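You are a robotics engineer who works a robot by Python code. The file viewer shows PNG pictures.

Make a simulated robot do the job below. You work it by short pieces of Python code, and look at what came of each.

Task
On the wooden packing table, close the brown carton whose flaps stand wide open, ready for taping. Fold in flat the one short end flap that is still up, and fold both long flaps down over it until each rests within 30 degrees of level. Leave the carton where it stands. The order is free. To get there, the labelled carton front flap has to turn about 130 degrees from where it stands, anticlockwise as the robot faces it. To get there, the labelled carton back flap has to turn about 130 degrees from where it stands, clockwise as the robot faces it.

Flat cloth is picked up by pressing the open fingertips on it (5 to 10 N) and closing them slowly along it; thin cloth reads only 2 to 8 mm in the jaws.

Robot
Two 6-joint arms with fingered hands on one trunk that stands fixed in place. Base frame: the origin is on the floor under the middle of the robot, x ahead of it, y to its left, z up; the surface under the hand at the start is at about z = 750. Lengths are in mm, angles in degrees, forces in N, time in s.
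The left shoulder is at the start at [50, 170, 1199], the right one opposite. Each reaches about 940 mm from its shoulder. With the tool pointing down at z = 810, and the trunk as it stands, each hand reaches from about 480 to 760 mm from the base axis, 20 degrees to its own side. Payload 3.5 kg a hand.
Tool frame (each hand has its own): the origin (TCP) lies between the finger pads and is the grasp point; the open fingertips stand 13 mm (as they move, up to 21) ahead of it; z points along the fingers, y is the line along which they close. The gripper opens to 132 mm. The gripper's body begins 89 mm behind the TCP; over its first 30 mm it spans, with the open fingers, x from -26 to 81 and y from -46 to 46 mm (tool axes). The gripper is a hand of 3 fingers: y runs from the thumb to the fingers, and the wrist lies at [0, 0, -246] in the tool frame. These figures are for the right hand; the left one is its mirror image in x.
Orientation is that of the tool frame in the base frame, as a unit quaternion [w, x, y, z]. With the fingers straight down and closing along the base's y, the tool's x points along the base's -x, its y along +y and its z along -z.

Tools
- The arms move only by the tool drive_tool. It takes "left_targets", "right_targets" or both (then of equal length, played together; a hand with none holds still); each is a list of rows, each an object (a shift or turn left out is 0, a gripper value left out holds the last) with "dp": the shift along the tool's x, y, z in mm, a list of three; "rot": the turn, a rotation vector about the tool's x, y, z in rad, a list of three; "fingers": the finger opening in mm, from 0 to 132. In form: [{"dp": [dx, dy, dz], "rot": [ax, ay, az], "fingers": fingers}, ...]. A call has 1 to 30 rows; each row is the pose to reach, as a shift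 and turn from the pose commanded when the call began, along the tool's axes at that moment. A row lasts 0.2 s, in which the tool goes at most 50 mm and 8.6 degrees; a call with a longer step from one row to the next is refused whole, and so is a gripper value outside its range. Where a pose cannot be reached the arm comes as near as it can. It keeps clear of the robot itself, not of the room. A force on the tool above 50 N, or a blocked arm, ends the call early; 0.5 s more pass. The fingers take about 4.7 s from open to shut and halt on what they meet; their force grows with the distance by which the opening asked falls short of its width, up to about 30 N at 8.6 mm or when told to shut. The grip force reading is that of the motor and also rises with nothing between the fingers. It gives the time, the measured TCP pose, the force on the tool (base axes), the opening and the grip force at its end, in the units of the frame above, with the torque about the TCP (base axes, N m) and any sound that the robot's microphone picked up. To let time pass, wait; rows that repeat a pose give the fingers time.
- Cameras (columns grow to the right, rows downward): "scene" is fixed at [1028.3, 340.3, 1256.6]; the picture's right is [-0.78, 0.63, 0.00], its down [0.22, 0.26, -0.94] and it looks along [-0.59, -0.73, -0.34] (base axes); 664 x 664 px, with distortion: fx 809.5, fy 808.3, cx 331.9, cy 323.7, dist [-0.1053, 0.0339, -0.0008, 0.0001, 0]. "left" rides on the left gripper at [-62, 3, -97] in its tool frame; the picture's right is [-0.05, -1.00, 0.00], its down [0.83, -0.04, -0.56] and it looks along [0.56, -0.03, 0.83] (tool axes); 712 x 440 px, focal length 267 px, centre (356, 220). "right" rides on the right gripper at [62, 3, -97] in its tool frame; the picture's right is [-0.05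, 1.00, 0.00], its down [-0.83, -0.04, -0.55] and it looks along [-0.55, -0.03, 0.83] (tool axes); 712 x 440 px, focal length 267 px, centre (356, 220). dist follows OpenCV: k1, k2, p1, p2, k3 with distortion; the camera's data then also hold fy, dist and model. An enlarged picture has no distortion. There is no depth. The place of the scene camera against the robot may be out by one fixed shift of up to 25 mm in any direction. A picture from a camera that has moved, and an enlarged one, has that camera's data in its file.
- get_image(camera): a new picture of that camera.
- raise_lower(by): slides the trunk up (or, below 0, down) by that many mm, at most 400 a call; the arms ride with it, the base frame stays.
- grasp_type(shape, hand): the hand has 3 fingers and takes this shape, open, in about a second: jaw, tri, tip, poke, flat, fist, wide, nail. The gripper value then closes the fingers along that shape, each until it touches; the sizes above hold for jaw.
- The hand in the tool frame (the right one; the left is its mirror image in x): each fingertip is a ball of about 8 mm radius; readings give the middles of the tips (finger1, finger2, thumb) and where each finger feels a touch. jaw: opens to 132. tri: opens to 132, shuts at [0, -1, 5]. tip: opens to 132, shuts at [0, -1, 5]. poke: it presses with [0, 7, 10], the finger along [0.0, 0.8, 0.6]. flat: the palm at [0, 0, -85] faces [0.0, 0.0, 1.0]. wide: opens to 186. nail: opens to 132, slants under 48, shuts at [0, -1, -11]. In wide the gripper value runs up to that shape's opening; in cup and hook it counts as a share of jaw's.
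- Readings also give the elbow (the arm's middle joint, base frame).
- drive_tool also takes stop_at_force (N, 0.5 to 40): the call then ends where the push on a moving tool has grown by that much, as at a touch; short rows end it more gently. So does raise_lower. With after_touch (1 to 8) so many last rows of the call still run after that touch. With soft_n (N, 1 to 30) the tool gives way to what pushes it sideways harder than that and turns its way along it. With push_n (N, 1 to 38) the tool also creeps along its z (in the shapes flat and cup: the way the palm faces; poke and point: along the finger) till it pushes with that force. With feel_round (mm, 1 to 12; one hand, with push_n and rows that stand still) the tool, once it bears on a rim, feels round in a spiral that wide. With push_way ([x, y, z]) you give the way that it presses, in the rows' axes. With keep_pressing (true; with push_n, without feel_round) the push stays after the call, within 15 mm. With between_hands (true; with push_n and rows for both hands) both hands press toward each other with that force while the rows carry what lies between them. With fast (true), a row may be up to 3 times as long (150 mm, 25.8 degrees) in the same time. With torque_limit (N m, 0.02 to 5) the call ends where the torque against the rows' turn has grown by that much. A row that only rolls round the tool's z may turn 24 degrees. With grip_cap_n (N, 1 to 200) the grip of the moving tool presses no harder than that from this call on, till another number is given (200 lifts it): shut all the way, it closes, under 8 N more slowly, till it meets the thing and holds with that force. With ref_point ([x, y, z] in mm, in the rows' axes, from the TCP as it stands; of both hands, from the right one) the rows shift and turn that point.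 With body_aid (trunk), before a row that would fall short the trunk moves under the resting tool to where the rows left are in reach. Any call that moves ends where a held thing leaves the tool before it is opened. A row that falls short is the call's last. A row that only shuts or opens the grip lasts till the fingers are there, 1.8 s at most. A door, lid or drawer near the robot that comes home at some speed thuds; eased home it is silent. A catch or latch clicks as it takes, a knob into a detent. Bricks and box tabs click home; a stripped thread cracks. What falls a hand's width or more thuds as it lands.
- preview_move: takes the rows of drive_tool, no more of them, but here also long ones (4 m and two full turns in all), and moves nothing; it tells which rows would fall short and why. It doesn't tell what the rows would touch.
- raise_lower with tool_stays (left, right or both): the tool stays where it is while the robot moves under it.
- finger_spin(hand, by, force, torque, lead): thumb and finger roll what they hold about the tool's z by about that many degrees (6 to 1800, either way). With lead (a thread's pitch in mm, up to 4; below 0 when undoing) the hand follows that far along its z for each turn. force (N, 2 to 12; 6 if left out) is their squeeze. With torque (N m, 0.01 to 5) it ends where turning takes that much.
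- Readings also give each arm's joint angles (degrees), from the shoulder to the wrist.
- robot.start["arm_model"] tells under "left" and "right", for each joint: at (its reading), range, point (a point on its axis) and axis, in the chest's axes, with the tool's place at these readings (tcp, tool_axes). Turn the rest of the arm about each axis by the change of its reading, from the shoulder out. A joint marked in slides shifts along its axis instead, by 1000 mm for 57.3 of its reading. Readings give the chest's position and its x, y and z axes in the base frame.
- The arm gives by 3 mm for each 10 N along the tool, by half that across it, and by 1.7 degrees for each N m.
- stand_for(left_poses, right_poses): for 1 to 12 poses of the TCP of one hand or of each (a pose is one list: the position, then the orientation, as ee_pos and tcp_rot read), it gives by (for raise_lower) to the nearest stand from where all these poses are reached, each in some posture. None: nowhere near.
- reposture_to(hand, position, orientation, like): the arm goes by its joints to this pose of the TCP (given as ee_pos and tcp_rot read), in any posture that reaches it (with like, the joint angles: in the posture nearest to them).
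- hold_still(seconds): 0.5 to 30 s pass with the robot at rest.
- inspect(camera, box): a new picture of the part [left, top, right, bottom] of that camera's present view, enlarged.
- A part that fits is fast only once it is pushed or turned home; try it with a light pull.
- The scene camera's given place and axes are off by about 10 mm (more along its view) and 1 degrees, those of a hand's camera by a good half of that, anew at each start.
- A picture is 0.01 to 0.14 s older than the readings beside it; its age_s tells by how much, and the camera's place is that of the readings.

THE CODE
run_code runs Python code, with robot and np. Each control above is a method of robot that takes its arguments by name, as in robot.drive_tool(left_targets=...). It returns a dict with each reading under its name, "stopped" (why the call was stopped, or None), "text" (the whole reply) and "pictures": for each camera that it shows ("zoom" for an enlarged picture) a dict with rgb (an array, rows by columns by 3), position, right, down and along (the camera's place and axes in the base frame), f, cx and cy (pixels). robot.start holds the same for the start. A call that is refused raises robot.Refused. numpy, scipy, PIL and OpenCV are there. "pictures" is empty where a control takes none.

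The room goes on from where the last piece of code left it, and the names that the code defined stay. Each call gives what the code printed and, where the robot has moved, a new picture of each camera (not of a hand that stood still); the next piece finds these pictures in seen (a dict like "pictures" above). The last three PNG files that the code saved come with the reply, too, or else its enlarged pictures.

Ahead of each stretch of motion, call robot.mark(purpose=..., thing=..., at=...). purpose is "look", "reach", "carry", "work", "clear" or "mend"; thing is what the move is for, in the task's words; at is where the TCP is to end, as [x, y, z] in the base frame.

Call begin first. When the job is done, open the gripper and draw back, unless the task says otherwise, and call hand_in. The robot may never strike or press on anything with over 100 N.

Request:
begin()

```text
The code runs in /workdir/runs/start0.
t: 0.0
left_ee_pos: [677.8, 100.9, 1133.0]
left_tcp_rot: [0.001, -0.001, 1.0, 0.002]
left_ft_force: [0.4, 0.6, -0.8]
left_wrist_torque: [0.0, 0.03, 0.02]
left_width: 132.0
left_finger_force: 0.1
left_shape: jaw
left_fingertips: [[-12.0, 74.2, 5.4], [12.4, 73.4, 4.9], [-0.9, -74.4, 4.0]]
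left_joint angles: [-6.3, 106.0, 0.0, 13.6, -0.2, -105.9, 96.2]
left_elbow: [581.6, 108.6, 1351.3]
right_ee_pos: [577.9, -362.0, 1071.5]
right_tcp_rot: [0.001, 0.0, 1.0, 0.0]
right_ft_force: [0.6, -0.2, -0.9]
right_wrist_torque: [0.03, 0.02, -0.01]
right_width: 131.7
right_finger_force: 0.0
right_shape: jaw
right_fingertips: [[11.9, 74.1, 4.5], [-12.2, 73.9, 4.9], [0.2, -75.2, 3.6]]
right_joint angles: [19.9, 102.1, 0.0, 8.8, 0.0, -102.1, -109.9]
right_elbow: [487.0, -326.7, 1294.7]
trunk travel left (down, up): [-684.0, 26.0]
chest position: [-0.7, -0.4, 1197.8]
chest axes: [[1.0, -0.0002, -0.0003], [0.0002, 1.0, 0.0003], [0.0003, -0.0003, 1.0]]
at 0 s; pictures: scene, right, left
```

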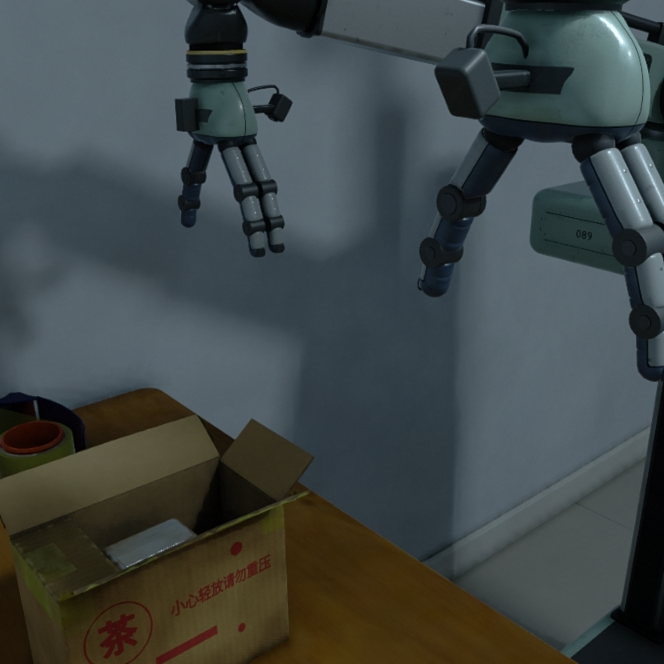

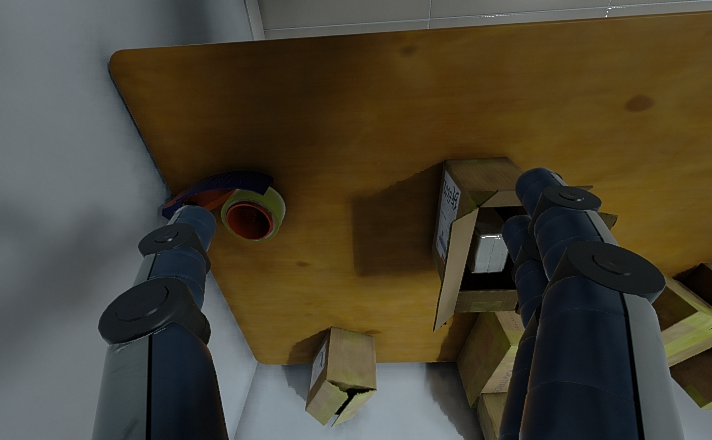

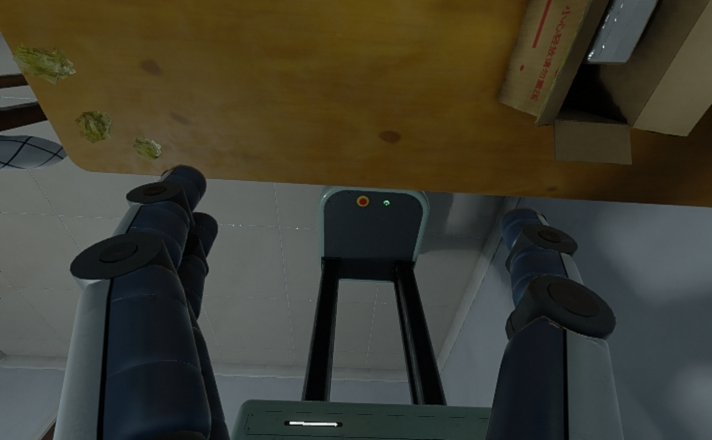

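```python
import json
from PIL import Image
S=robot.start
print(S.keys())
for k,p in S['pictures'].items():
    print(k,{a:(np.round(b,4).tolist() if not isinstance(b,str) else b) for a,b in p.items() if a!='rgb'})
print(json.dumps(S['arm_model'],default=lambda o:np.asarray(o).tolist()))
def br(rgb,g=0.6,s=1):
    a=(np.clip((rgb/255.)**g,0,1)*255).astype(np.uint8)
    im=Image.fromarray(a)
    return im.resize((im.width*s,im.height*s),Image.LANCZOS) if s!=1 else im
zs=robot.inspect(camera='scene',box=[0,344,320,664])['pictures']['zoom']
zr=robot.inspect(camera='right',box=[410,130,650,370])['pictures']['zoom']
zl=robot.inspect(camera='left',box=[482,0,712,200])['pictures']['zoom']
for n,z in (('zs',zs),('zr',zr),('zl',zl)):
    print(n,z['rgb'].shape,{a:(np.round(b,4).tolist() if not isinstance(b,str) else b) for a,b in z.items() if a!='rgb'})
    br(z['rgb']).save(n+'.png')
```

```text
dict_keys(['stopped', 'text', 't', 'left_ee_pos', 'left_tcp_rot', 'left_ft_force', 'left_wrist_torque', 'left_width', 'left_finger_force', 'left_shape', 'left_fingertips', 'left_joint angles', 'left_elbow', 'right_ee_pos', 'right_tcp_rot', 'right_ft_force', 'right_wrist_torque', 'right_width', 'right_finger_force', 'right_shape', 'right_fingertips', 'right_joint angles', 'right_elbow', 'trunk travel left (down, up)', 'chest position', 'chest axes', 'pictures', 'arm_model'])
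scene {'position': [1028.3, 340.3, 1256.6], 'right': [-0.775, 0.6319, 0.0], 'down': [0.216, 0.2649, -0.9398], 'along': [-0.5939, -0.7284, -0.3418], 'f': 809.5, 'cx': 331.9, 'cy': 323.7, 'fy': 808.3, 'dist': [-0.1053, 0.0339, -0.0008, 0.0001, 0.0], 'model': 'radial', 'age_s': 0.023}
right {'position': [515.5, -357.8, 1170.0], 'right': [0.0525, 0.9986, -0.0011], 'down': [0.8308, -0.0431, 0.5548], 'along': [0.5541, -0.03, -0.8319], 'f': 266.8, 'cx': 356.0, 'cy': 220.0, 'age_s': 0.018}
left {'position': [740.4, 102.6, 1230.6], 'right': [0.0521, -0.9987, -0.0023], 'down': [-0.8316, -0.0446, 0.5536], 'along': [-0.553, -0.0269, -0.8328], 'f': 266.8, 'cx': 356.0, 'cy': 220.0, 'age_s': 0.02}
{"left": {"at": [-6.29, 105.99, 0.01, 13.6, -0.15, -105.94, 96.25], "range": [[-107.0, 107.0], [38.0, 138.0], [0.0, 0.0], [0.0, 16.0], [-164.0, 164.0], [-115.0, 115.0], [-172.0, 172.0]], "point": [[49.7, 170.3, -129.3], [49.6, 170.4, 0.7], [336.3, 138.8, 83.4], [582.1, 111.7, 154.4], [582.1, 111.7, 154.4], [677.6, 101.1, 182.0], [677.7, 101.3, 117.0]], "axis": [[-0.0003, 0.0003, 1.0], [-0.1096, -0.994, 0.0003], [0.0, 0.0, 0.0], [0.9554, -0.1053, 0.2759], [-0.9554, 0.1053, -0.2759], [-0.1089, -0.9941, -0.0023], [-0.0016, -0.0022, 1.0]], "slides": [false, false, false, true, false, false, false], "tcp": [678.0, 101.7, -64.4], "tool_axes": [[-1.0, 0.0001, -0.0016], [0.0001, 1.0, 0.0022], [0.0016, 0.0022, -1.0]]}, "right": {"at": [19.92, 102.11, 0.0, 8.84, 0.0, -102.1, -109.9], "range": [[-107.0, 107.0], [38.0, 138.0], [0.0, 0.0], [0.0, 16.0], [-164.0, 164.0], [-115.0, 115.0], [-172.0, 172.0]], "point": [[49.7, -169.7, -129.2], [49.6, -169.6, 0.8], [325.4, -269.5, 63.8], [485.6, -327.6, 100.4], [485.6, -327.6, 100.4], [577.5, -360.9, 121.4], [577.5, -360.9, 56.4]], "axis": [[0.0003, -0.0003, -1.0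], [-0.3406, -0.9402, 0.0002], [0.0, 0.0, 0.0], [0.9192, -0.333, 0.2101], [0.9192, -0.333, 0.2101], [-0.3406, -0.9402, 0.0002], [0.0003, -0.0004, -1.0]], "slides": [false, false, false, true, false, false, false], "tcp": [577.6, -361.0, -124.9], "tool_axes": [[-1.0, 0.0002, -0.0003], [0.0002, 1.0, -0.0004], [0.0003, -0.0004, -1.0]]}}
zs (664, 664, 3) {'position': [1028.3, 340.3, 1256.6], 'right': [-0.775, 0.6319, 0.0], 'down': [0.216, 0.2649, -0.9398], 'along': [-0.5939, -0.7284, -0.3418], 'f': 1613.2, 'cx': 686.6, 'cy': -40.6, 'age_s': 0.023}
zr (440, 712, 3) {'position': [515.5, -357.8, 1170.0], 'right': [0.0525, 0.9986, -0.0011], 'down': [0.8308, -0.0431, 0.5548], 'along': [0.5541, -0.03, -0.8319], 'f': 489.2, 'cx': 59.3, 'cy': 165.0, 'age_s': 0.018}
zl (440, 712, 3) {'position': [740.4, 102.6, 1230.6], 'right': [0.0521, -0.9987, -0.0023], 'down': [-0.8316, -0.0446, 0.5536], 'along': [-0.553, -0.0269, -0.8328], 'f': 587.0, 'cx': -71.2, 'cy': 484.0, 'age_s': 0.02}
at 0 s; pictures: zs.png, zr.png, zl.png
```

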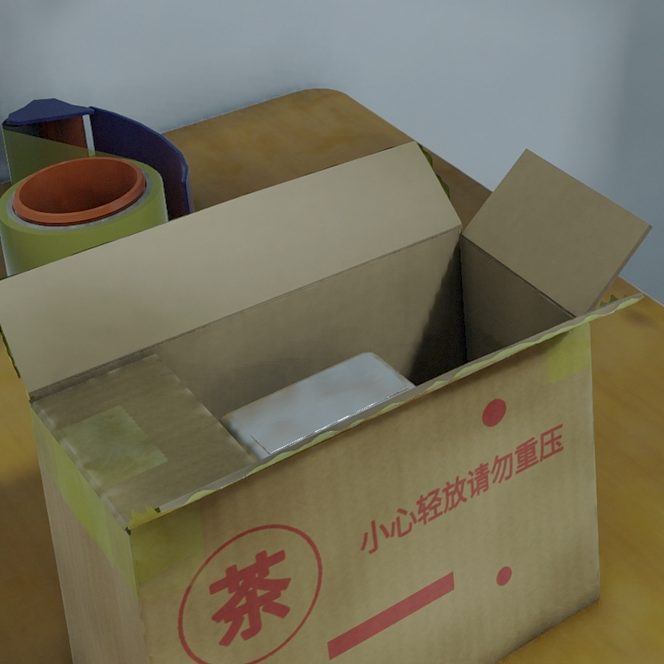

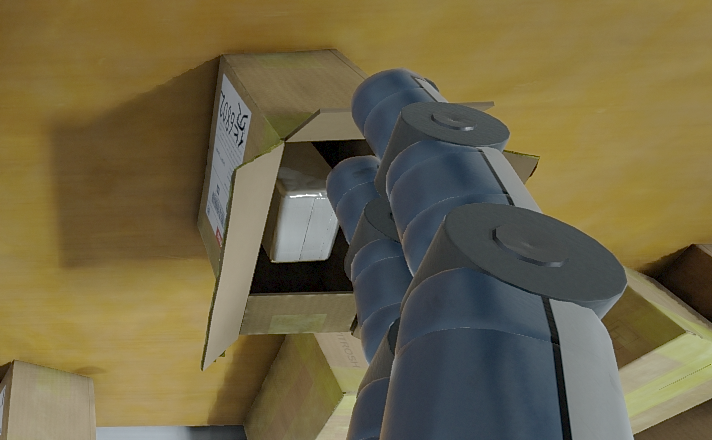

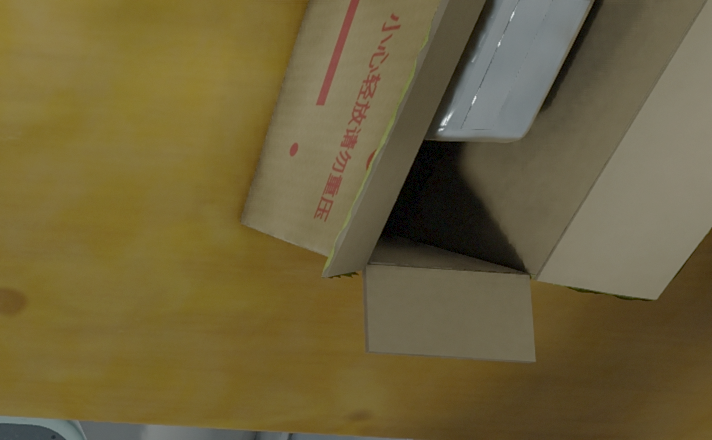

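```python
def ray(p,uv):
    d=np.array(p['along'])+np.array(p['right'])*(uv[0]-p['cx'])/p['f']+np.array(p['down'])*(uv[1]-p['cy'])/p.get('fy',p['f'])
    return np.array(p['position'],float),d/np.linalg.norm(d)
def tri(obs):
    A=np.zeros((3,3));b=np.zeros(3);rs=[]
    for p,uv in obs:
        o,d=ray(p,uv);M=np.eye(3)-np.outer(d,d);A+=M;b+=M@o;rs.append((o,M))
    X=np.linalg.solve(A,b)
    return X,[float(np.linalg.norm(M@(X-o))) for o,M in rs]
def onz(p,uv,z):
    o,d=ray(p,uv);return o+d*(z-o[2])/d[2]
def proj(p,X):
    v=np.array(X)-np.array(p['position']);z=v@np.array(p['along'])
    return np.array([p['cx']+p['f']*(v@np.array(p['right']))/z,p['cy']+p.get('fy',p['f'])*(v@np.array(p['down']))/z])
pts={'A':[(zs,(461,229)),(zr,(284,141)),(zl,(534,277))],
'B':[(zs,(590,318)),(zl,(367,265))],
'C':[(zs,(30,398)),(zr,(240,335))],
'D':[(zs,(129,530)),(zr,(353,332))],
'Rn':[(zs,(416,142)),(zr,(234,170)),(zl,(657,299))],
'Rf':[(zs,(-8,282)),(zr,(202,370))],
'Sr':[(zs,(527,149)),(zr,(320,109)),(zl,(535,362))],
'Sl':[(zs,(652,226)),(zr,(494,103)),(zl,(367,351))],
'Ln':[(zs,(643,295)),(zr,(540,156)),(zl,(323,277))],
'Bb':[(zs,(599,598)),(zr,(334,49)),(zl,(241,223))]}
for k,o in pts.items():
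    X,r=tri(o);print(k,X.round(1),np.round(r,1), tri(o[1:])[0].round(1) if len(o)==3 else '')
print(onz(zr,(220,54),750),onz(zr,(334,49),750),onz(zl,(241,223),750),onz(zr,(197,225),750))
```

```text
A [ 685.7 -226.7  896.5] [13.8  5.4 12.6] [ 677.5 -225.5  907.4]
B [ 668.4 -167.6  860. ] [1.2 1.2] 
C [ 893.3 -216.9  891.1] [1.3 1.3] 
D [ 892.7 -118.7  892.5] [1.6 1.6] 
Rn [ 685.1 -266.2  925.5] [13.5  4.7 13.3] [ 676.6 -264.7  936.4]
Rf [ 891.9 -257.5  923.1] [0.8 0.8] 
Sr [ 648.3 -225.6  925.8] [14.4  5.4 12.2] [ 640.8 -224.5  935.7]
Sl [ 648.4 -133.   926.4] [14.   5.9 11. ] [ 642.2 -132.9  935.5]
Ln [684.4 -92.9 926.6] [14.2  6.8 10.8] [677.6 -93.3 936.2]
Bb [ 682.8 -130.   751.6] [13.2  6.1 12.2] [ 675.5 -130.1  765.9]
[ 683.31510056 -222.87034262  750.        ] [ 683.91400271 -122.12861273  750.        ] [ 671.19893721 -136.87624478  750.        ] [ 884.17141349 -222.70347417  750.        ]
at 0 s; pictures: none, as the robot has not moved
```

```python
from scipy.spatial.transform import Rotation as Rot
from PIL import ImageDraw
def Rq(q): return Rot.from_quat([q[1],q[2],q[3],q[0]]).as_matrix()
def tips(r,h): return np.array(r[h+'_ee_pos'])+np.array(r[h+'_fingertips'])@Rq(r[h+'_tcp_rot']).T
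z1=robot.inspect(camera='scene',box=[160,130,300,270])['pictures']['zoom']
z2=robot.inspect(camera='scene',box=[404,160,664,420])['pictures']['zoom']
z3=robot.inspect(camera='scene',box=[180,400,330,550])['pictures']['zoom']
for n,z,h in (('z1',z1,'right'),('z2',z2,'left')):
    im=br(z['rgb']);d=ImageDraw.Draw(im)
    for X in tips(S,h):
        u=proj(z,X);print(h,X.round(1),u.round(1), 8*z['f']/((X-z['position'])@np.array(z['along'])));d.ellipse([u[0]-2,u[1]-2,u[0]+2,u[1]+2],fill='red')
    im.save(n+'.png')
br(z3['rgb']).save('z3.png')
```

```text
right [ 566.  -287.9 1067. ] [628.7 497.4] 37.97382731072248
right [ 590.1 -288.1 1066.6] [534.5 516.4] 38.65518741860852
right [ 577.7 -437.2 1067.9] [214.  385.1] 33.68431895539023
left [ 689.7  175.1 1127.9] [691.3 439.7] 44.0680291100946
left [ 665.3  174.3 1128.4] [754.3 407.6] 42.335077287318306
left [ 678.9   26.5 1128.7] [124.8 256.4] 33.56014110292861
at 0 s; pictures: z1.png, z2.png, z3.png
```

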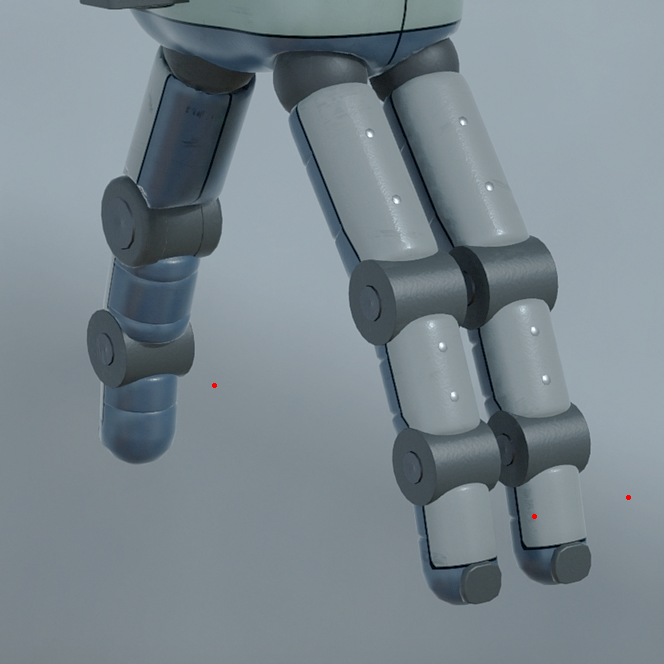

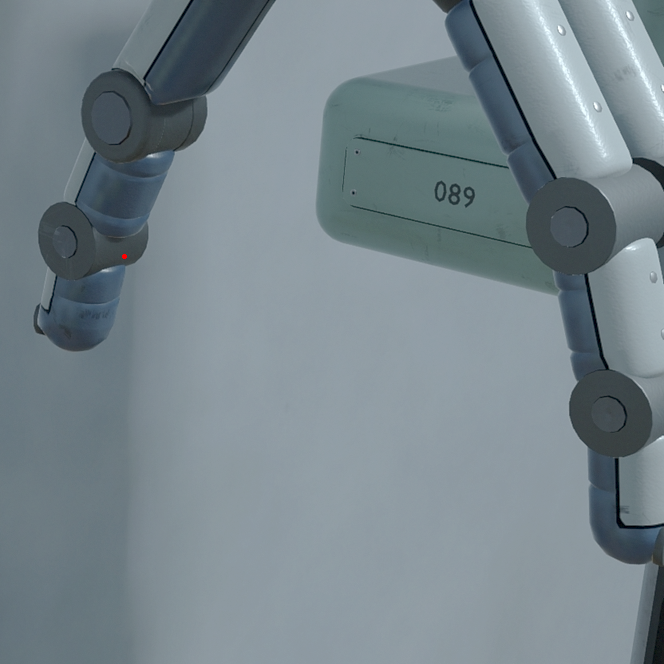

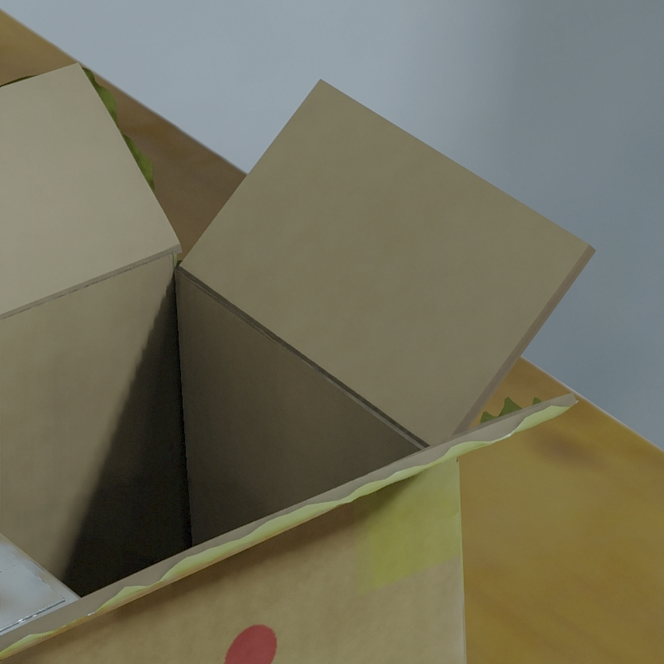

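```python
from scipy.optimize import least_squares
def adj(p,e):
    R=Rot.from_rotvec(np.radians(e[3:6])).as_matrix();q=dict(p)
    q['position']=np.array(p['position'])+e[:3]
    for a in('right','down','along'): q[a]=R@np.array(p[a])
    return q
tr=tips(S,'right');tl=tips(S,'left')
known=[(z1,tr[0],(550,549)),(z1,tr[1],(459,567)),(z1,tr[2],(137,429)),(z2,tl[2],(78,317)),(z2,tl[0],(633,520))]
P={k:v for k,v in pts.items() if k!='B'}
names=list(P)
cid={id(zs):0,id(zr):1,id(zl):2}
def res(x):
    E=x[:18].reshape(3,6);X=x[18:].reshape(-1,3);r=[]
    for z,Xk,uv in known: r+=list((proj(adj(z,E[0]),Xk)-uv)/4)
    for n,Xn in zip(names,X):
        for z,uv in P[n]: r+=list((proj(adj(z,E[cid[id(z)]]),Xn)-uv)/(2.5 if z is zs else 1.5)/(3 if n in('D','Rf') else 1))
    r+=list(E[0]/[15,15,15,.7,.7,.7])+list(E[1]/[3.5,3.5,3.5,.4,.4,.4])+list(E[2]/[3.5,3.5,3.5,.4,.4,.4])
    return np.array(r)
x0=np.r_[np.zeros(18),np.concatenate([tri(P[n])[0] for n in names])]
sol=least_squares(res,x0);E=sol.x[:18].reshape(3,6);print(E.round(2),sol.cost)
G=dict(zip(names,sol.x[18:].reshape(-1,3)))
for n in names: print(n,G[n].round(1))
print(onz(adj(zl,E[2]),(367,265),G['A'][2]))
print(res(sol.x).round(1))
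```

```text
[[-11.    -2.76  15.49   0.45  -0.17  -0.63]
 [ -1.69  -0.45  -3.22  -0.1    0.18  -0.18]
 [  3.05   3.    -0.64   0.3   -0.2    0.33]] 7.08704300265099
A [ 680.7 -225.4  898.8]
C [ 875.9 -224.1  897. ]
D [ 875.9 -128.1  896.7]
Rn [ 679.7 -264.9  927.8]
Rf [ 873.4 -263.6  929.2]
Sr [ 643.3 -224.4  927.9]
Sl [ 644.  -131.8  928.2]
Ln [680.1 -91.7 928.8]
Bb [ 678.2 -128.4  753.9]
[ 681.44261399 -132.3214053   898.84204474]
[ 0.5  0.2 -0.5  0.9  0.3 -0.4 -0.7 -0.8  0.4  0.2  0.1 -0.  -0.1  0.2
 -0.1  0.1  0.2  0.1 -0.2  0.3 -0.1 -0.   0.1 -0.1 -0.5 -0.3  0.5 -1.1
  0.3 -0.4 -0.2 -0.1  0.1 -0.2  0.4 -0.  -0.3  0.4 -0.2  0.1 -0.2  0.2
  0.2 -0.2  0.1  0.   0.2 -0.2 -0.2  0.3 -0.2  0.1 -0.3 -0.2 -0.  -0.1
 -0.3 -0.1 -0.7 -0.2  1.   0.6 -0.2 -0.9 -0.5 -0.1 -0.9 -0.2  0.5 -0.5
  0.9  0.9 -0.2  0.8 -0.5  0.8]
at 0 s; pictures: none, as the robot has not moved
```

```python
from scipy.spatial.transform import Slerp
cmd={h:(np.array(S[h+'_ee_pos'],float),Rq(S[h+'_tcp_rot'])) for h in('left','right')}
R0=np.diag([-1.,1,-1])
def rows(h,poses,start=None):
    p0,Ra=start or cmd[h];out=[]
    for q in poses:
        r={'dp':(Ra.T@(q[0]-p0)).tolist(),'rot':Rot.from_matrix(Ra.T@q[1]).as_rotvec().tolist()}
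        if len(q)>2 and q[2] is not None: r['fingers']=float(q[2])
        out.append(r)
    return out
def show(r,hs=('left','right')):
    print('t',r['t'],'stopped',r['stopped'],'chest',r.get('chest position'))
    for h in hs:
        print(h,r[h+'_ee_pos'],'cmd',cmd[h][0].round(1),'angerr',np.degrees(Rot.from_matrix(cmd[h][1].T@Rq(r[h+'_tcp_rot'])).magnitude()).round(2),'F',r[h+'_ft_force'],'T',r[h+'_wrist_torque'],'w',r[h+'_width'],r[h+'_joint angles'])
        print('  tips',tips(r,h).round(1).tolist())
    for k in r:
        if 'touch' in k or 'sound' in k: print(k,r[k])
def go(left=None,right=None,**kw):
    global last
    a={}
    if left: a['left_targets']=rows('left',left)
    if right: a['right_targets']=rows('right',right)
    r=robot.drive_tool(**a,**kw);last=r
    for h,ps in(('left',left),('right',right)):
        if ps: cmd[h]=(np.array(ps[-1][0],float),ps[-1][1]) if not r['stopped'] else (np.array(r[h+'_ee_pos'],float),Rq(r[h+'_tcp_rot']))
    show(r,[h for h,ps in(('left',left),('right',right)) if ps]);return r
def pv(left=None,right=None):
    a={}
    if left: a['left_targets']=rows('left',left)
    if right: a['right_targets']=rows('right',right)
    print(robot.preview_move(**a)['text'])
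def bez(C,s):
    C=[np.array(c,float) for c in C]
    while len(C)>1: C=[a*(1-s)+b*s for a,b in zip(C[:-1],C[1:])]
    return C[0]
def ease(t): t=np.clip(t,0,1);return t*t*(3-2*t)
def path(C,Ra,Rb,n,f=None,rend=1.0):
    sl=Slerp([0,1],Rot.from_matrix([Ra,Rb]))
    return [(bez(C,ease(i/n)),sl(ease(i/n/rend)).as_matrix(),f) for i in range(1,n+1)]
def Rshort(phi): return Rot.from_euler('y',-(phi-90),degrees=True).as_matrix()@R0
print(Rshort(130).round(2))
pre=np.array([627.,-178,895])
ap=path([cmd['right'][0],[570,-215,1010],pre-60*Rshort(130)[:,2],pre],cmd['right'][1],Rshort(130),22,f=3,rend=0.85)
pv(right=ap)
```

```text
[[-0.77  0.    0.64]
 [ 0.    1.    0.  ]
 [-0.64  0.   -0.77]]
right hand would fall short: row 13, 14, 15, 16, 17 (row 13: joint 3 at its end (1 is at the shoulder); short by 7.0 mm and 2.0 degrees; another posture of the arm reaches the last pose; with body_aid the robot looks for a place from which the rows are in reach)
right fingertips at the last pose, as now bent (base frame): [[621.0, -103.0, 885.0], [639.0, -103.0, 900.0], [629.0, -252.0, 893.0]]
at 0 s; pictures: scene
```

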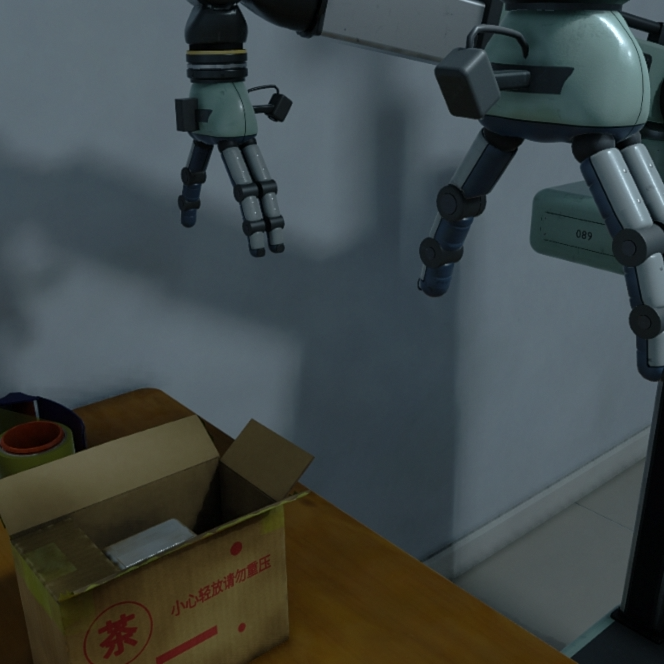

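```python
SH={'left':np.array([49,170,1198.5]),'right':np.array([49,-170,1198.5])}
def wd(h,ps): return np.round([np.linalg.norm(q[0]-246*q[1][:,2]-SH[h]) for q in ps])
pre=np.array([627.,-178,893])
ap=path([cmd['right'][0],[595,-215,1010],[595,-178,945],pre],cmd['right'][1],Rshort(127),22,f=3,rend=0.95)
print(wd('right',ap))
pv(right=ap)
```

```text
[573. 568. 560. 550. 538. 526. 513. 500. 488. 476. 466. 457. 450. 445.
 441. 439. 438. 438. 440. 441. 443. 444.]
every row is in reach
right fingertips at the last pose, as now bent (base frame): [[620.0, -103.0, 883.0], [639.0, -103.0, 897.0], [629.0, -252.0, 891.0]]
at 0 s; pictures: scene
```

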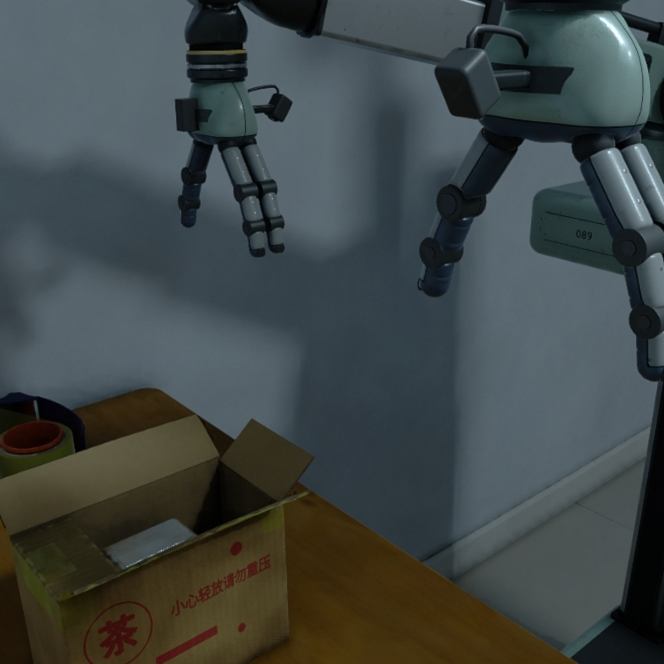

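```python
robot.mark(purpose='reach',thing='short end flap of the carton',at=pre.tolist())
r=go(right=ap)
def scene_zoom(r=None,box=(0,304,360,664),name='s.png',extra=()):
    z=adj(robot.inspect(camera='scene',box=list(box))['pictures']['zoom'],E[0])
    im=br(z['rgb']);d=ImageDraw.Draw(im)
    Xs=[(G[k],'lime') for k in('A','C','D','Bb')]+[(X,'cyan') for X in extra]
    if r: Xs+=[(X,'red') for h in('left','right') for X in tips(r,h)]
    for X,c in Xs:
        u=proj(z,X);d.ellipse([u[0]-2,u[1]-2,u[0]+2,u[1]+2],fill=c)
    im.save(name);return z
z=scene_zoom(r,box=(110,344,430,664))
```

```text
t 6.0 stopped None chest [-0.8, -0.1, 1197.8]
right [626.9, -177.4, 894.0] cmd [ 627. -178.  893.] angerr 0.4 F [0.4, 0.2, 0.9] T [-0.03, -0.04, 0.0] w 2.7 [0.9, 76.1, 0.0, 1.3, 1.0, -39.4, -91.4]
  tips [[620.1, -168.5, 882.7], [639.7, -168.4, 897.6], [628.8, -188.0, 890.6]]
at 6 s; pictures: scene, right, s.png
```

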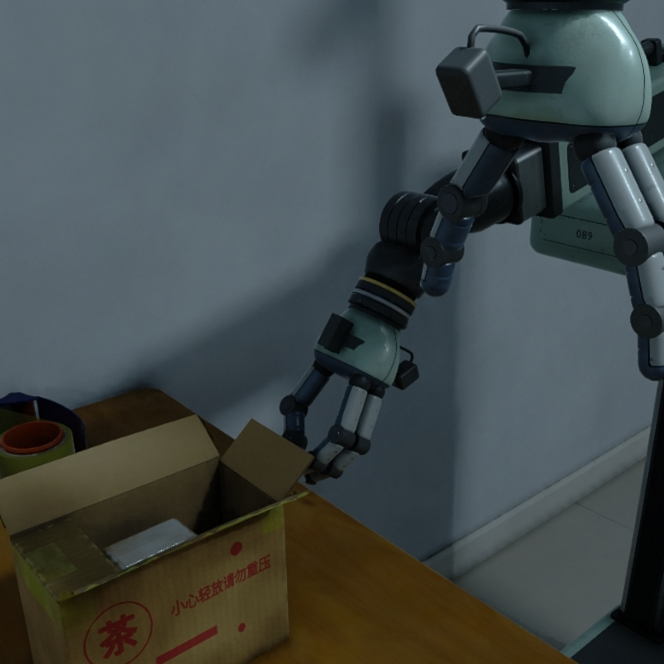

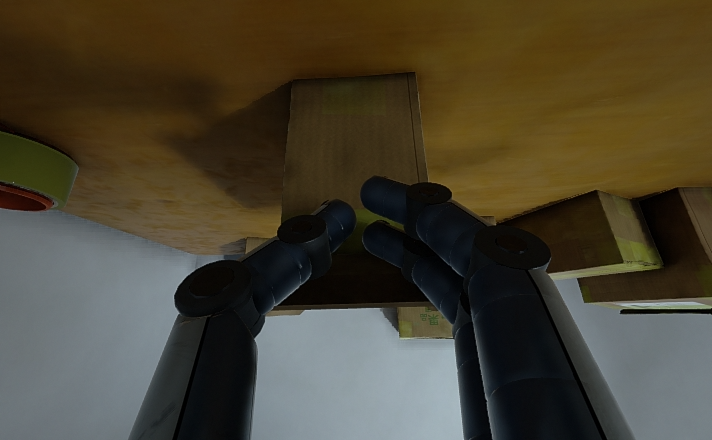

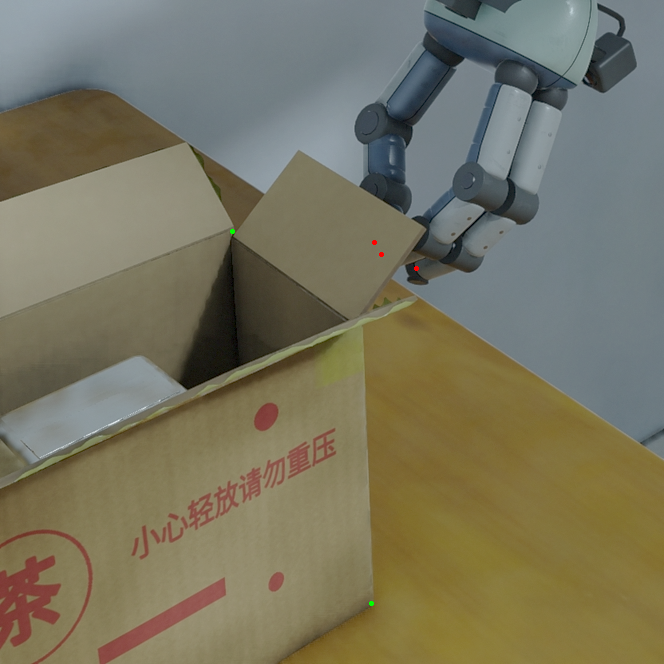

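```python
hx,hz=681.,896.5
def short_pose(th):
    phi=np.interp(th,[-20,142],[100,127]);dl=np.radians(phi-th);t=np.radians(th)
    rr=np.interp(phi-th,[-15,45,90,120],[42,33,31,34])
    nn=10+5*np.sin(dl)+12*np.sqrt(np.cos(dl)**2+0.005)
    u=np.array([np.cos(t),0,np.sin(t)]);n=np.array([-np.sin(t),0,np.cos(t)])
    return (np.array([hx,-178,hz])+rr*u+nn*n,Rshort(phi))
ths=np.linspace(150,70,11)
ps=[short_pose(t) for t in ths]
for t in list(ths)+[50,30,10,0,-10]: print(t,short_pose(t)[0].round(1))
robot.mark(purpose='work',thing='short end flap of the carton',at=short_pose(-3)[0].tolist())
r=go(right=ps,stop_at_force=10)
z=scene_zoom(r,box=(60,344,380,664))
```

```text
150.0 [ 635.1 -178.   900.9]
142.0 [ 635.4 -178.   906.3]
134.0 [ 637.3 -178.   911.3]
126.0 [ 639.8 -178.   916. ]
118.0 [ 642.9 -178.   920.4]
110.0 [ 646.6 -178.   924.4]
102.0 [ 650.8 -178.   927.9]
94.0 [ 655.5 -178.   930.8]
86.0 [ 660.6 -178.   933. ]
78.0 [ 666.  -178.   934.4]
70.0 [ 671.6 -178.   935.1]
50 [ 686.3 -178.   934.2]
30 [ 699.6 -178.   927.4]
10 [ 709.2 -178.   918. ]
0 [ 713.3 -178.   914.3]
-10 [ 717.  -178.   909.6]
t 9.1 stopped None chest [-0.7, -0.1, 1197.8]
right [671.2, -177.6, 936.1] cmd [ 671.6 -178.   935.1] angerr 0.07 F [0.1, 0.0, 1.1] T [-0.03, 0.0, 0.01] w 2.7 [0.8, 85.8, 0.0, 5.6, 0.4, -60.8, -90.9]
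  tips [[662.3, -168.7, 926.4], [684.5, -168.6, 937.0], [672.4, -188.2, 932.4]]
at 9 s; pictures: scene, right, s.png
```

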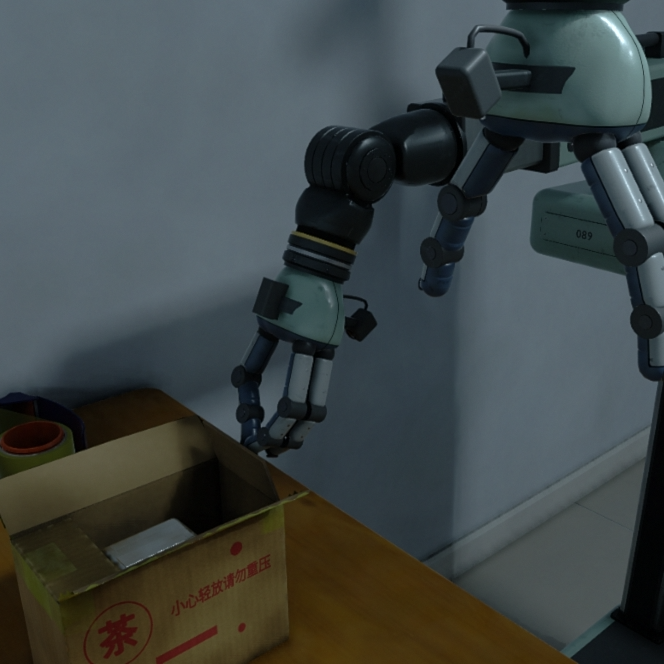

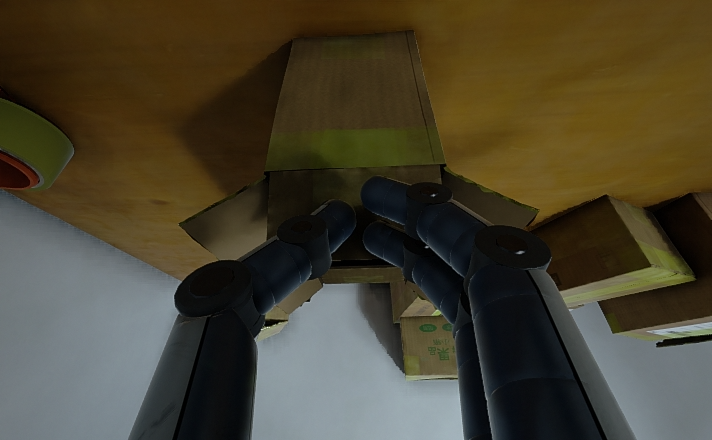

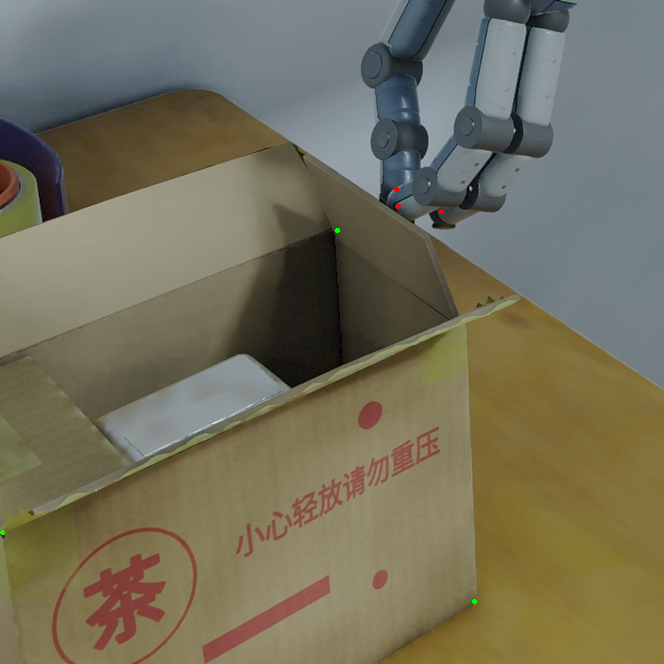

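```python
pr70=seen['right']
ps=[short_pose(t) for t in np.linspace(62,-8,10)]
r=go(right=ps,stop_at_force=6)
z=scene_zoom(r,box=(110,370,330,590))
br(robot.inspect(camera='right',box=[156,60,556,307])['pictures']['zoom']['rgb']).save('r.png')
```

```text
t 11.9 stopped None chest [-1.1, -0.0, 1197.8]
right [714.5, -176.9, 913.0] cmd [ 716.3 -178.   910.6] angerr 0.29 F [-1.5, 0.3, 4.8] T [0.02, 0.09, 0.0] w 2.9 [0.7, 85.9, 0.0, 11.3, 0.1, -74.1, -90.7]
  tips [[703.4, -169.2, 906.7], [727.6, -167.9, 910.8], [714.8, -187.5, 909.2]]
right_touch [[16.2, 5.7, 12.5], None, None]
at 12 s; pictures: scene, right, s.png, r.png
```

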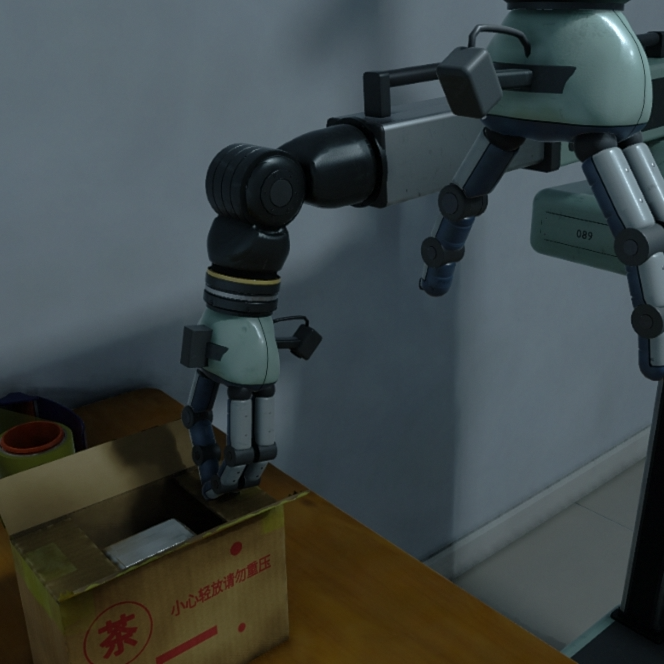

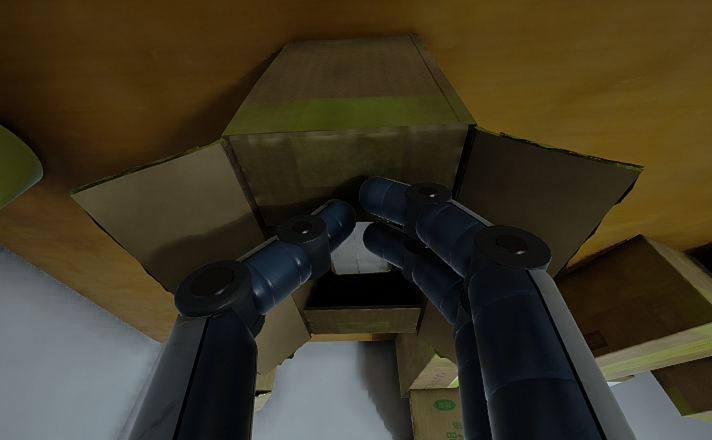

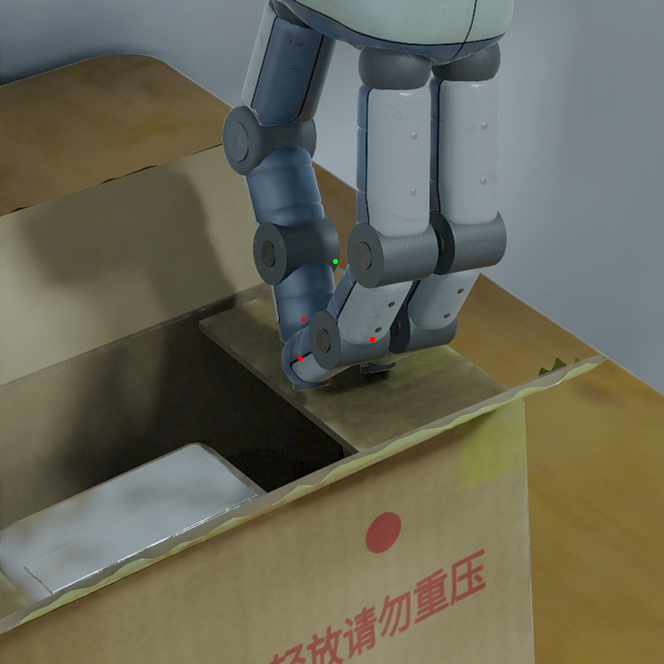

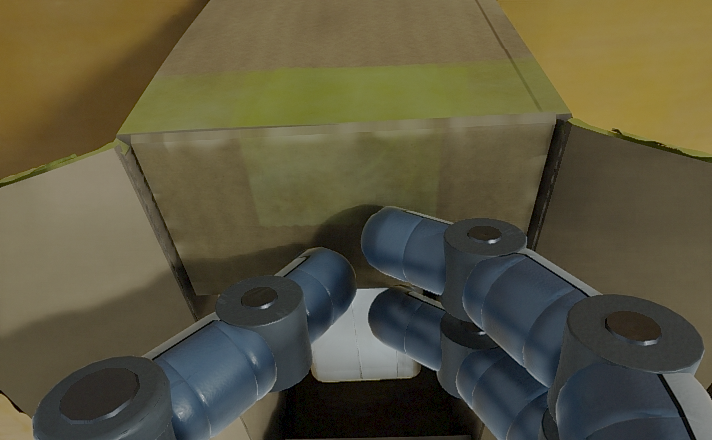

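```python
def handcam(p,r,h):
    # carry the fitted mount error along with the hand
    i=1 if h=='right' else 2
    Q=Rq(r[h+'_tcp_rot'])@Rq(S[h+'_tcp_rot']).T
    return adj(p,np.r_[Q@E[i][:3],Q@E[i][3:]])
def onx(p,uv,x):
    o,d=ray(p,uv);return o+d*(x-o[0])/d[0]
pc=handcam(seen['right'],last,'right')
for uv in[(224,137),(475,125),(71,195),(643,167),(286,42),(414,33)]: print(uv,onx(pc,uv,680).round(1),onx(seen['right'],uv,680).round(1))
print([onz(pc,uv,898).round(1) for uv in[(311,334),(416,333)]])
HY={'right':-226.,'left':-128.5};HZ=899.5;SG={'right':1,'left':-1}
def Rlong(h,roll,pitch): return Rot.from_euler('x',SG[h]*roll,degrees=True).as_matrix()@Rshort(90+pitch)
W=45
def worktip(h,w=W): return np.array([0,-SG[h]*(w/2+8.5),4.3])
def digits(p,R,w):
    a=w/2+8.5;sl=np.radians(np.interp(w,[0,132],[45,-5]))
    prof=[(a,4.5),(a+22*np.sin(sl),4.5-22*np.cos(sl)),(np.interp(w,[0,132],[44,62]),-45),(35,-92)]
    out=[]
    for x,s in((12,1),(-12,1),(0,-1)):
        for A_,B_ in zip(prof[:-1],prof[1:]):
            for t in np.linspace(0,1,5): out.append([x,s*(A_[0]*(1-t)+B_[0]*t),A_[1]*(1-t)+B_[1]*t])
    return p+np.array(out)@R.T
def clear(h,X,th=142):
    u=np.array([SG[h]*np.cos(np.radians(th)),np.sin(np.radians(th))]);v=X[:,1:]-[HY[h],HZ]
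    s=np.clip(v@u,0,50);return np.linalg.norm(v-s[:,None]*u,axis=1).min()-10
RR=Rlong('right',28,22)
preR=np.array([770,-272,905.])-RR@worktip('right')
p0=cmd['right'][0]
apR=path([p0,p0+[0,0,75],[755,-250,985],preR+[0,-42,35],preR],cmd['right'][1],RR,14,f=W,rend=0.85)
apR[0]=apR[0][:2];apR[1]=apR[1][:2]
for i,q in enumerate(apR):
    w=np.clip(3+(i-2)*5.5,3,W);X=digits(q[0],q[1],w);print(q[0].round(),round(clear('right',X),1),round(clear('left',X),1))
print(wd('right',apR));pv(right=apR)
```

```text
(224, 137) [ 680.  -226.5  895.1] [ 680.  -224.1  901.6]
(475, 125) [ 680.  -130.7  896.4] [ 680.  -131.   902.4]
(71, 195) [ 680.  -263.3  927.3] [ 680.  -259.8  932.9]
(643, 167) [680.  -92.8 927.1] [680.  -93.6 932.1]
(286, 42) [ 680.  -229.3  742.6] [ 680.  -226.2  756.3]
(414, 33) [ 680.  -128.4  740.7] [ 680.  -129.1  752.8]
[array([ 865.3, -224.5,  898. ]), array([ 870. , -132.8,  898. ])]
[ 716. -178.  915.] 24.6 24.4
[ 717. -179.  926.] 31.1 33.2
[ 719. -183.  940.] 38.4 45.9
[ 724. -192.  954.] 41.7 59.4
[ 730. -205.  964.] 39.6 74.5
[ 738. -221.  970.] 31.5 88.7
[ 747. -237.  970.] 20.8 100.2
[ 755. -251.  965.] 13.5 107.7
[ 761. -260.  958.] 11.1 110.1
[ 765. -262.  948.] 11.5 107.0
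[ 767. -260.  939.] 12.2 100.0
[ 768. -254.  931.] 12.9 91.8
[ 768. -249.  925.] 13.9 84.7
[ 768. -247.  923.] 14.1 81.8
[617. 615. 614. 615. 619. 627. 636. 645. 652. 657. 659. 659. 658. 658.]
every row is in reach
right fingertips at the last pose, as now bent (base frame): [[758.0, -235.0, 920.0], [781.0, -238.0, 928.0], [769.0, -253.0, 916.0]]
at 12 s; pictures: scene
```

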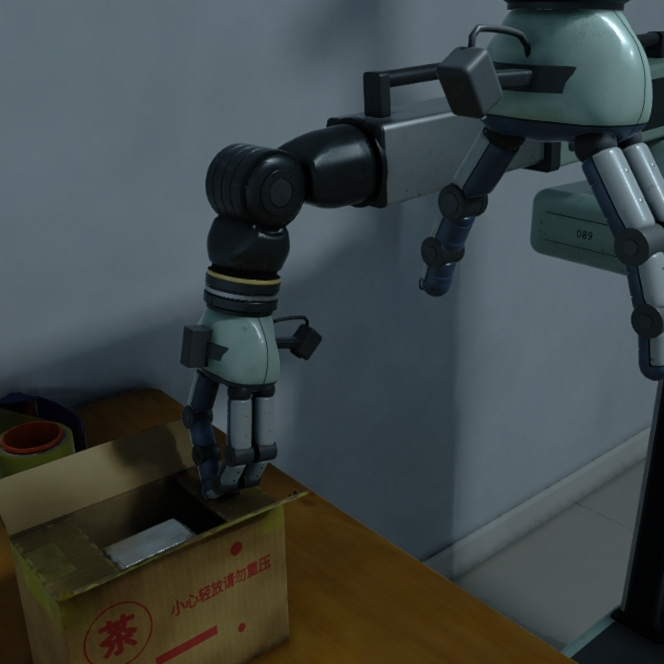

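```python
robot.mark(purpose='reach',thing='right long flap of the carton',at=preR.tolist())
r=go(right=apR)
z=scene_zoom(r,box=(0,324,340,664))
br(seen['right']['rgb']).save('r.png') if False else None
```

```text
t 15.2 stopped None chest [-0.6, -0.3, 1197.8]
right [766.8, -247.3, 922.9] cmd [ 768.4 -246.5  923.1] angerr 0.33 F [0.5, 0.5, -1.0] T [0.0, -0.01, 0.01] w 45.1 [16.3, 83.7, 0.0, 13.6, 33.5, -71.2, -108.1]
  tips [[758.1, -216.2, 929.3], [780.0, -219.4, 938.2], [768.3, -273.4, 903.8]]
at 15 s; pictures: scene, right, s.png
```

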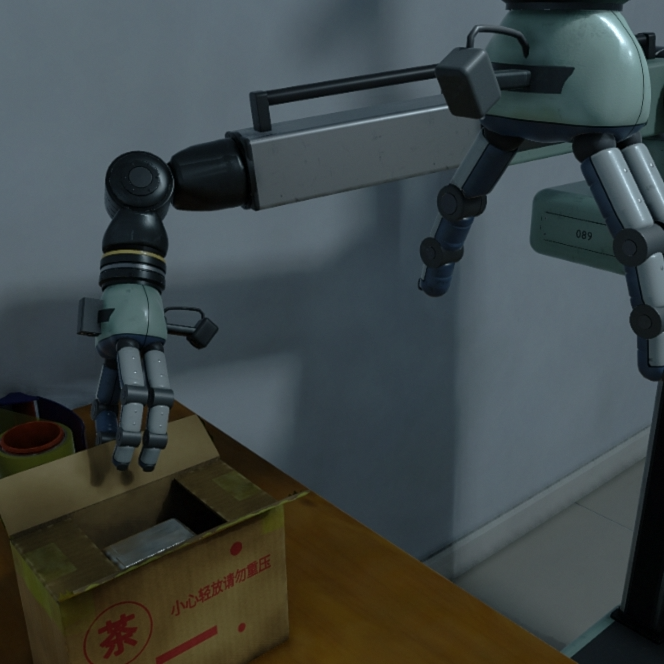

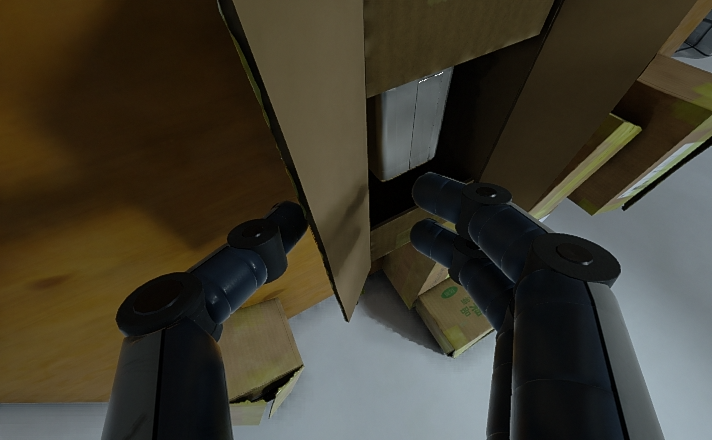

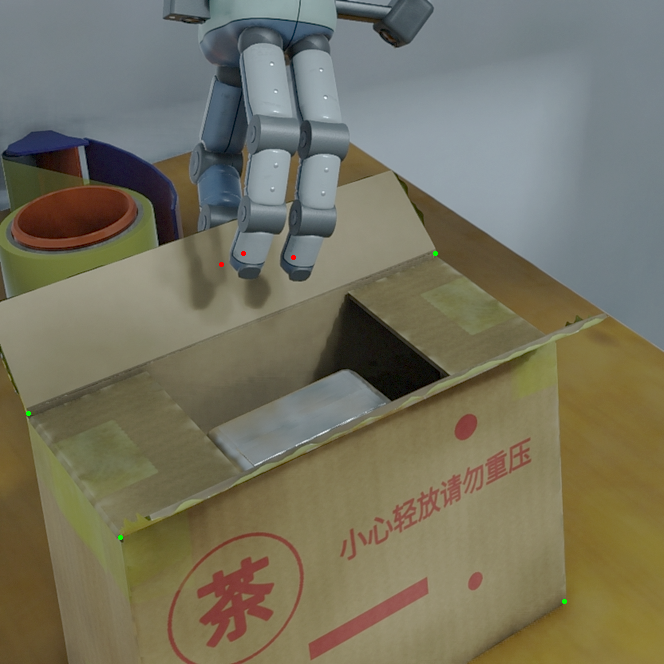

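```python
def long_pose(h,th,R,x,rr=36,nn=10.5):
    t=np.radians(th);s=SG[h]
    tip=np.array([x,HY[h]+s*(rr*np.cos(t)-nn*np.sin(t)),HZ+rr*np.sin(t)+nn*np.cos(t)])
    return (tip-R@worktip(h),R)
robot.mark(purpose='work',thing='right long flap of the carton',at=long_pose('right',-2,RR,770,34)[0].tolist())
ps=[long_pose('right',t,RR,770,rr) for t,rr in zip(np.linspace(150,80,8),[40,37,36,36,36,36,36,36])]
r=go(right=ps,stop_at_force=6)
z=scene_zoom(r,box=(0,324,340,664))
```

```text
t 18.0 stopped None chest [-0.6, -0.3, 1197.8]
right [767.4, -205.0, 956.3] cmd [ 768.4 -204.6  954.9] angerr 0.33 F [-0.4, 0.1, 0.1] T [0.0, 0.01, -0.01] w 45.2 [12.7, 86.4, 0.0, 12.7, 32.3, -71.5, -103.4]
  tips [[758.8, -173.9, 962.6], [780.6, -177.1, 971.6], [768.8, -231.1, 937.3]]
at 18 s; pictures: scene, right, s.png
```

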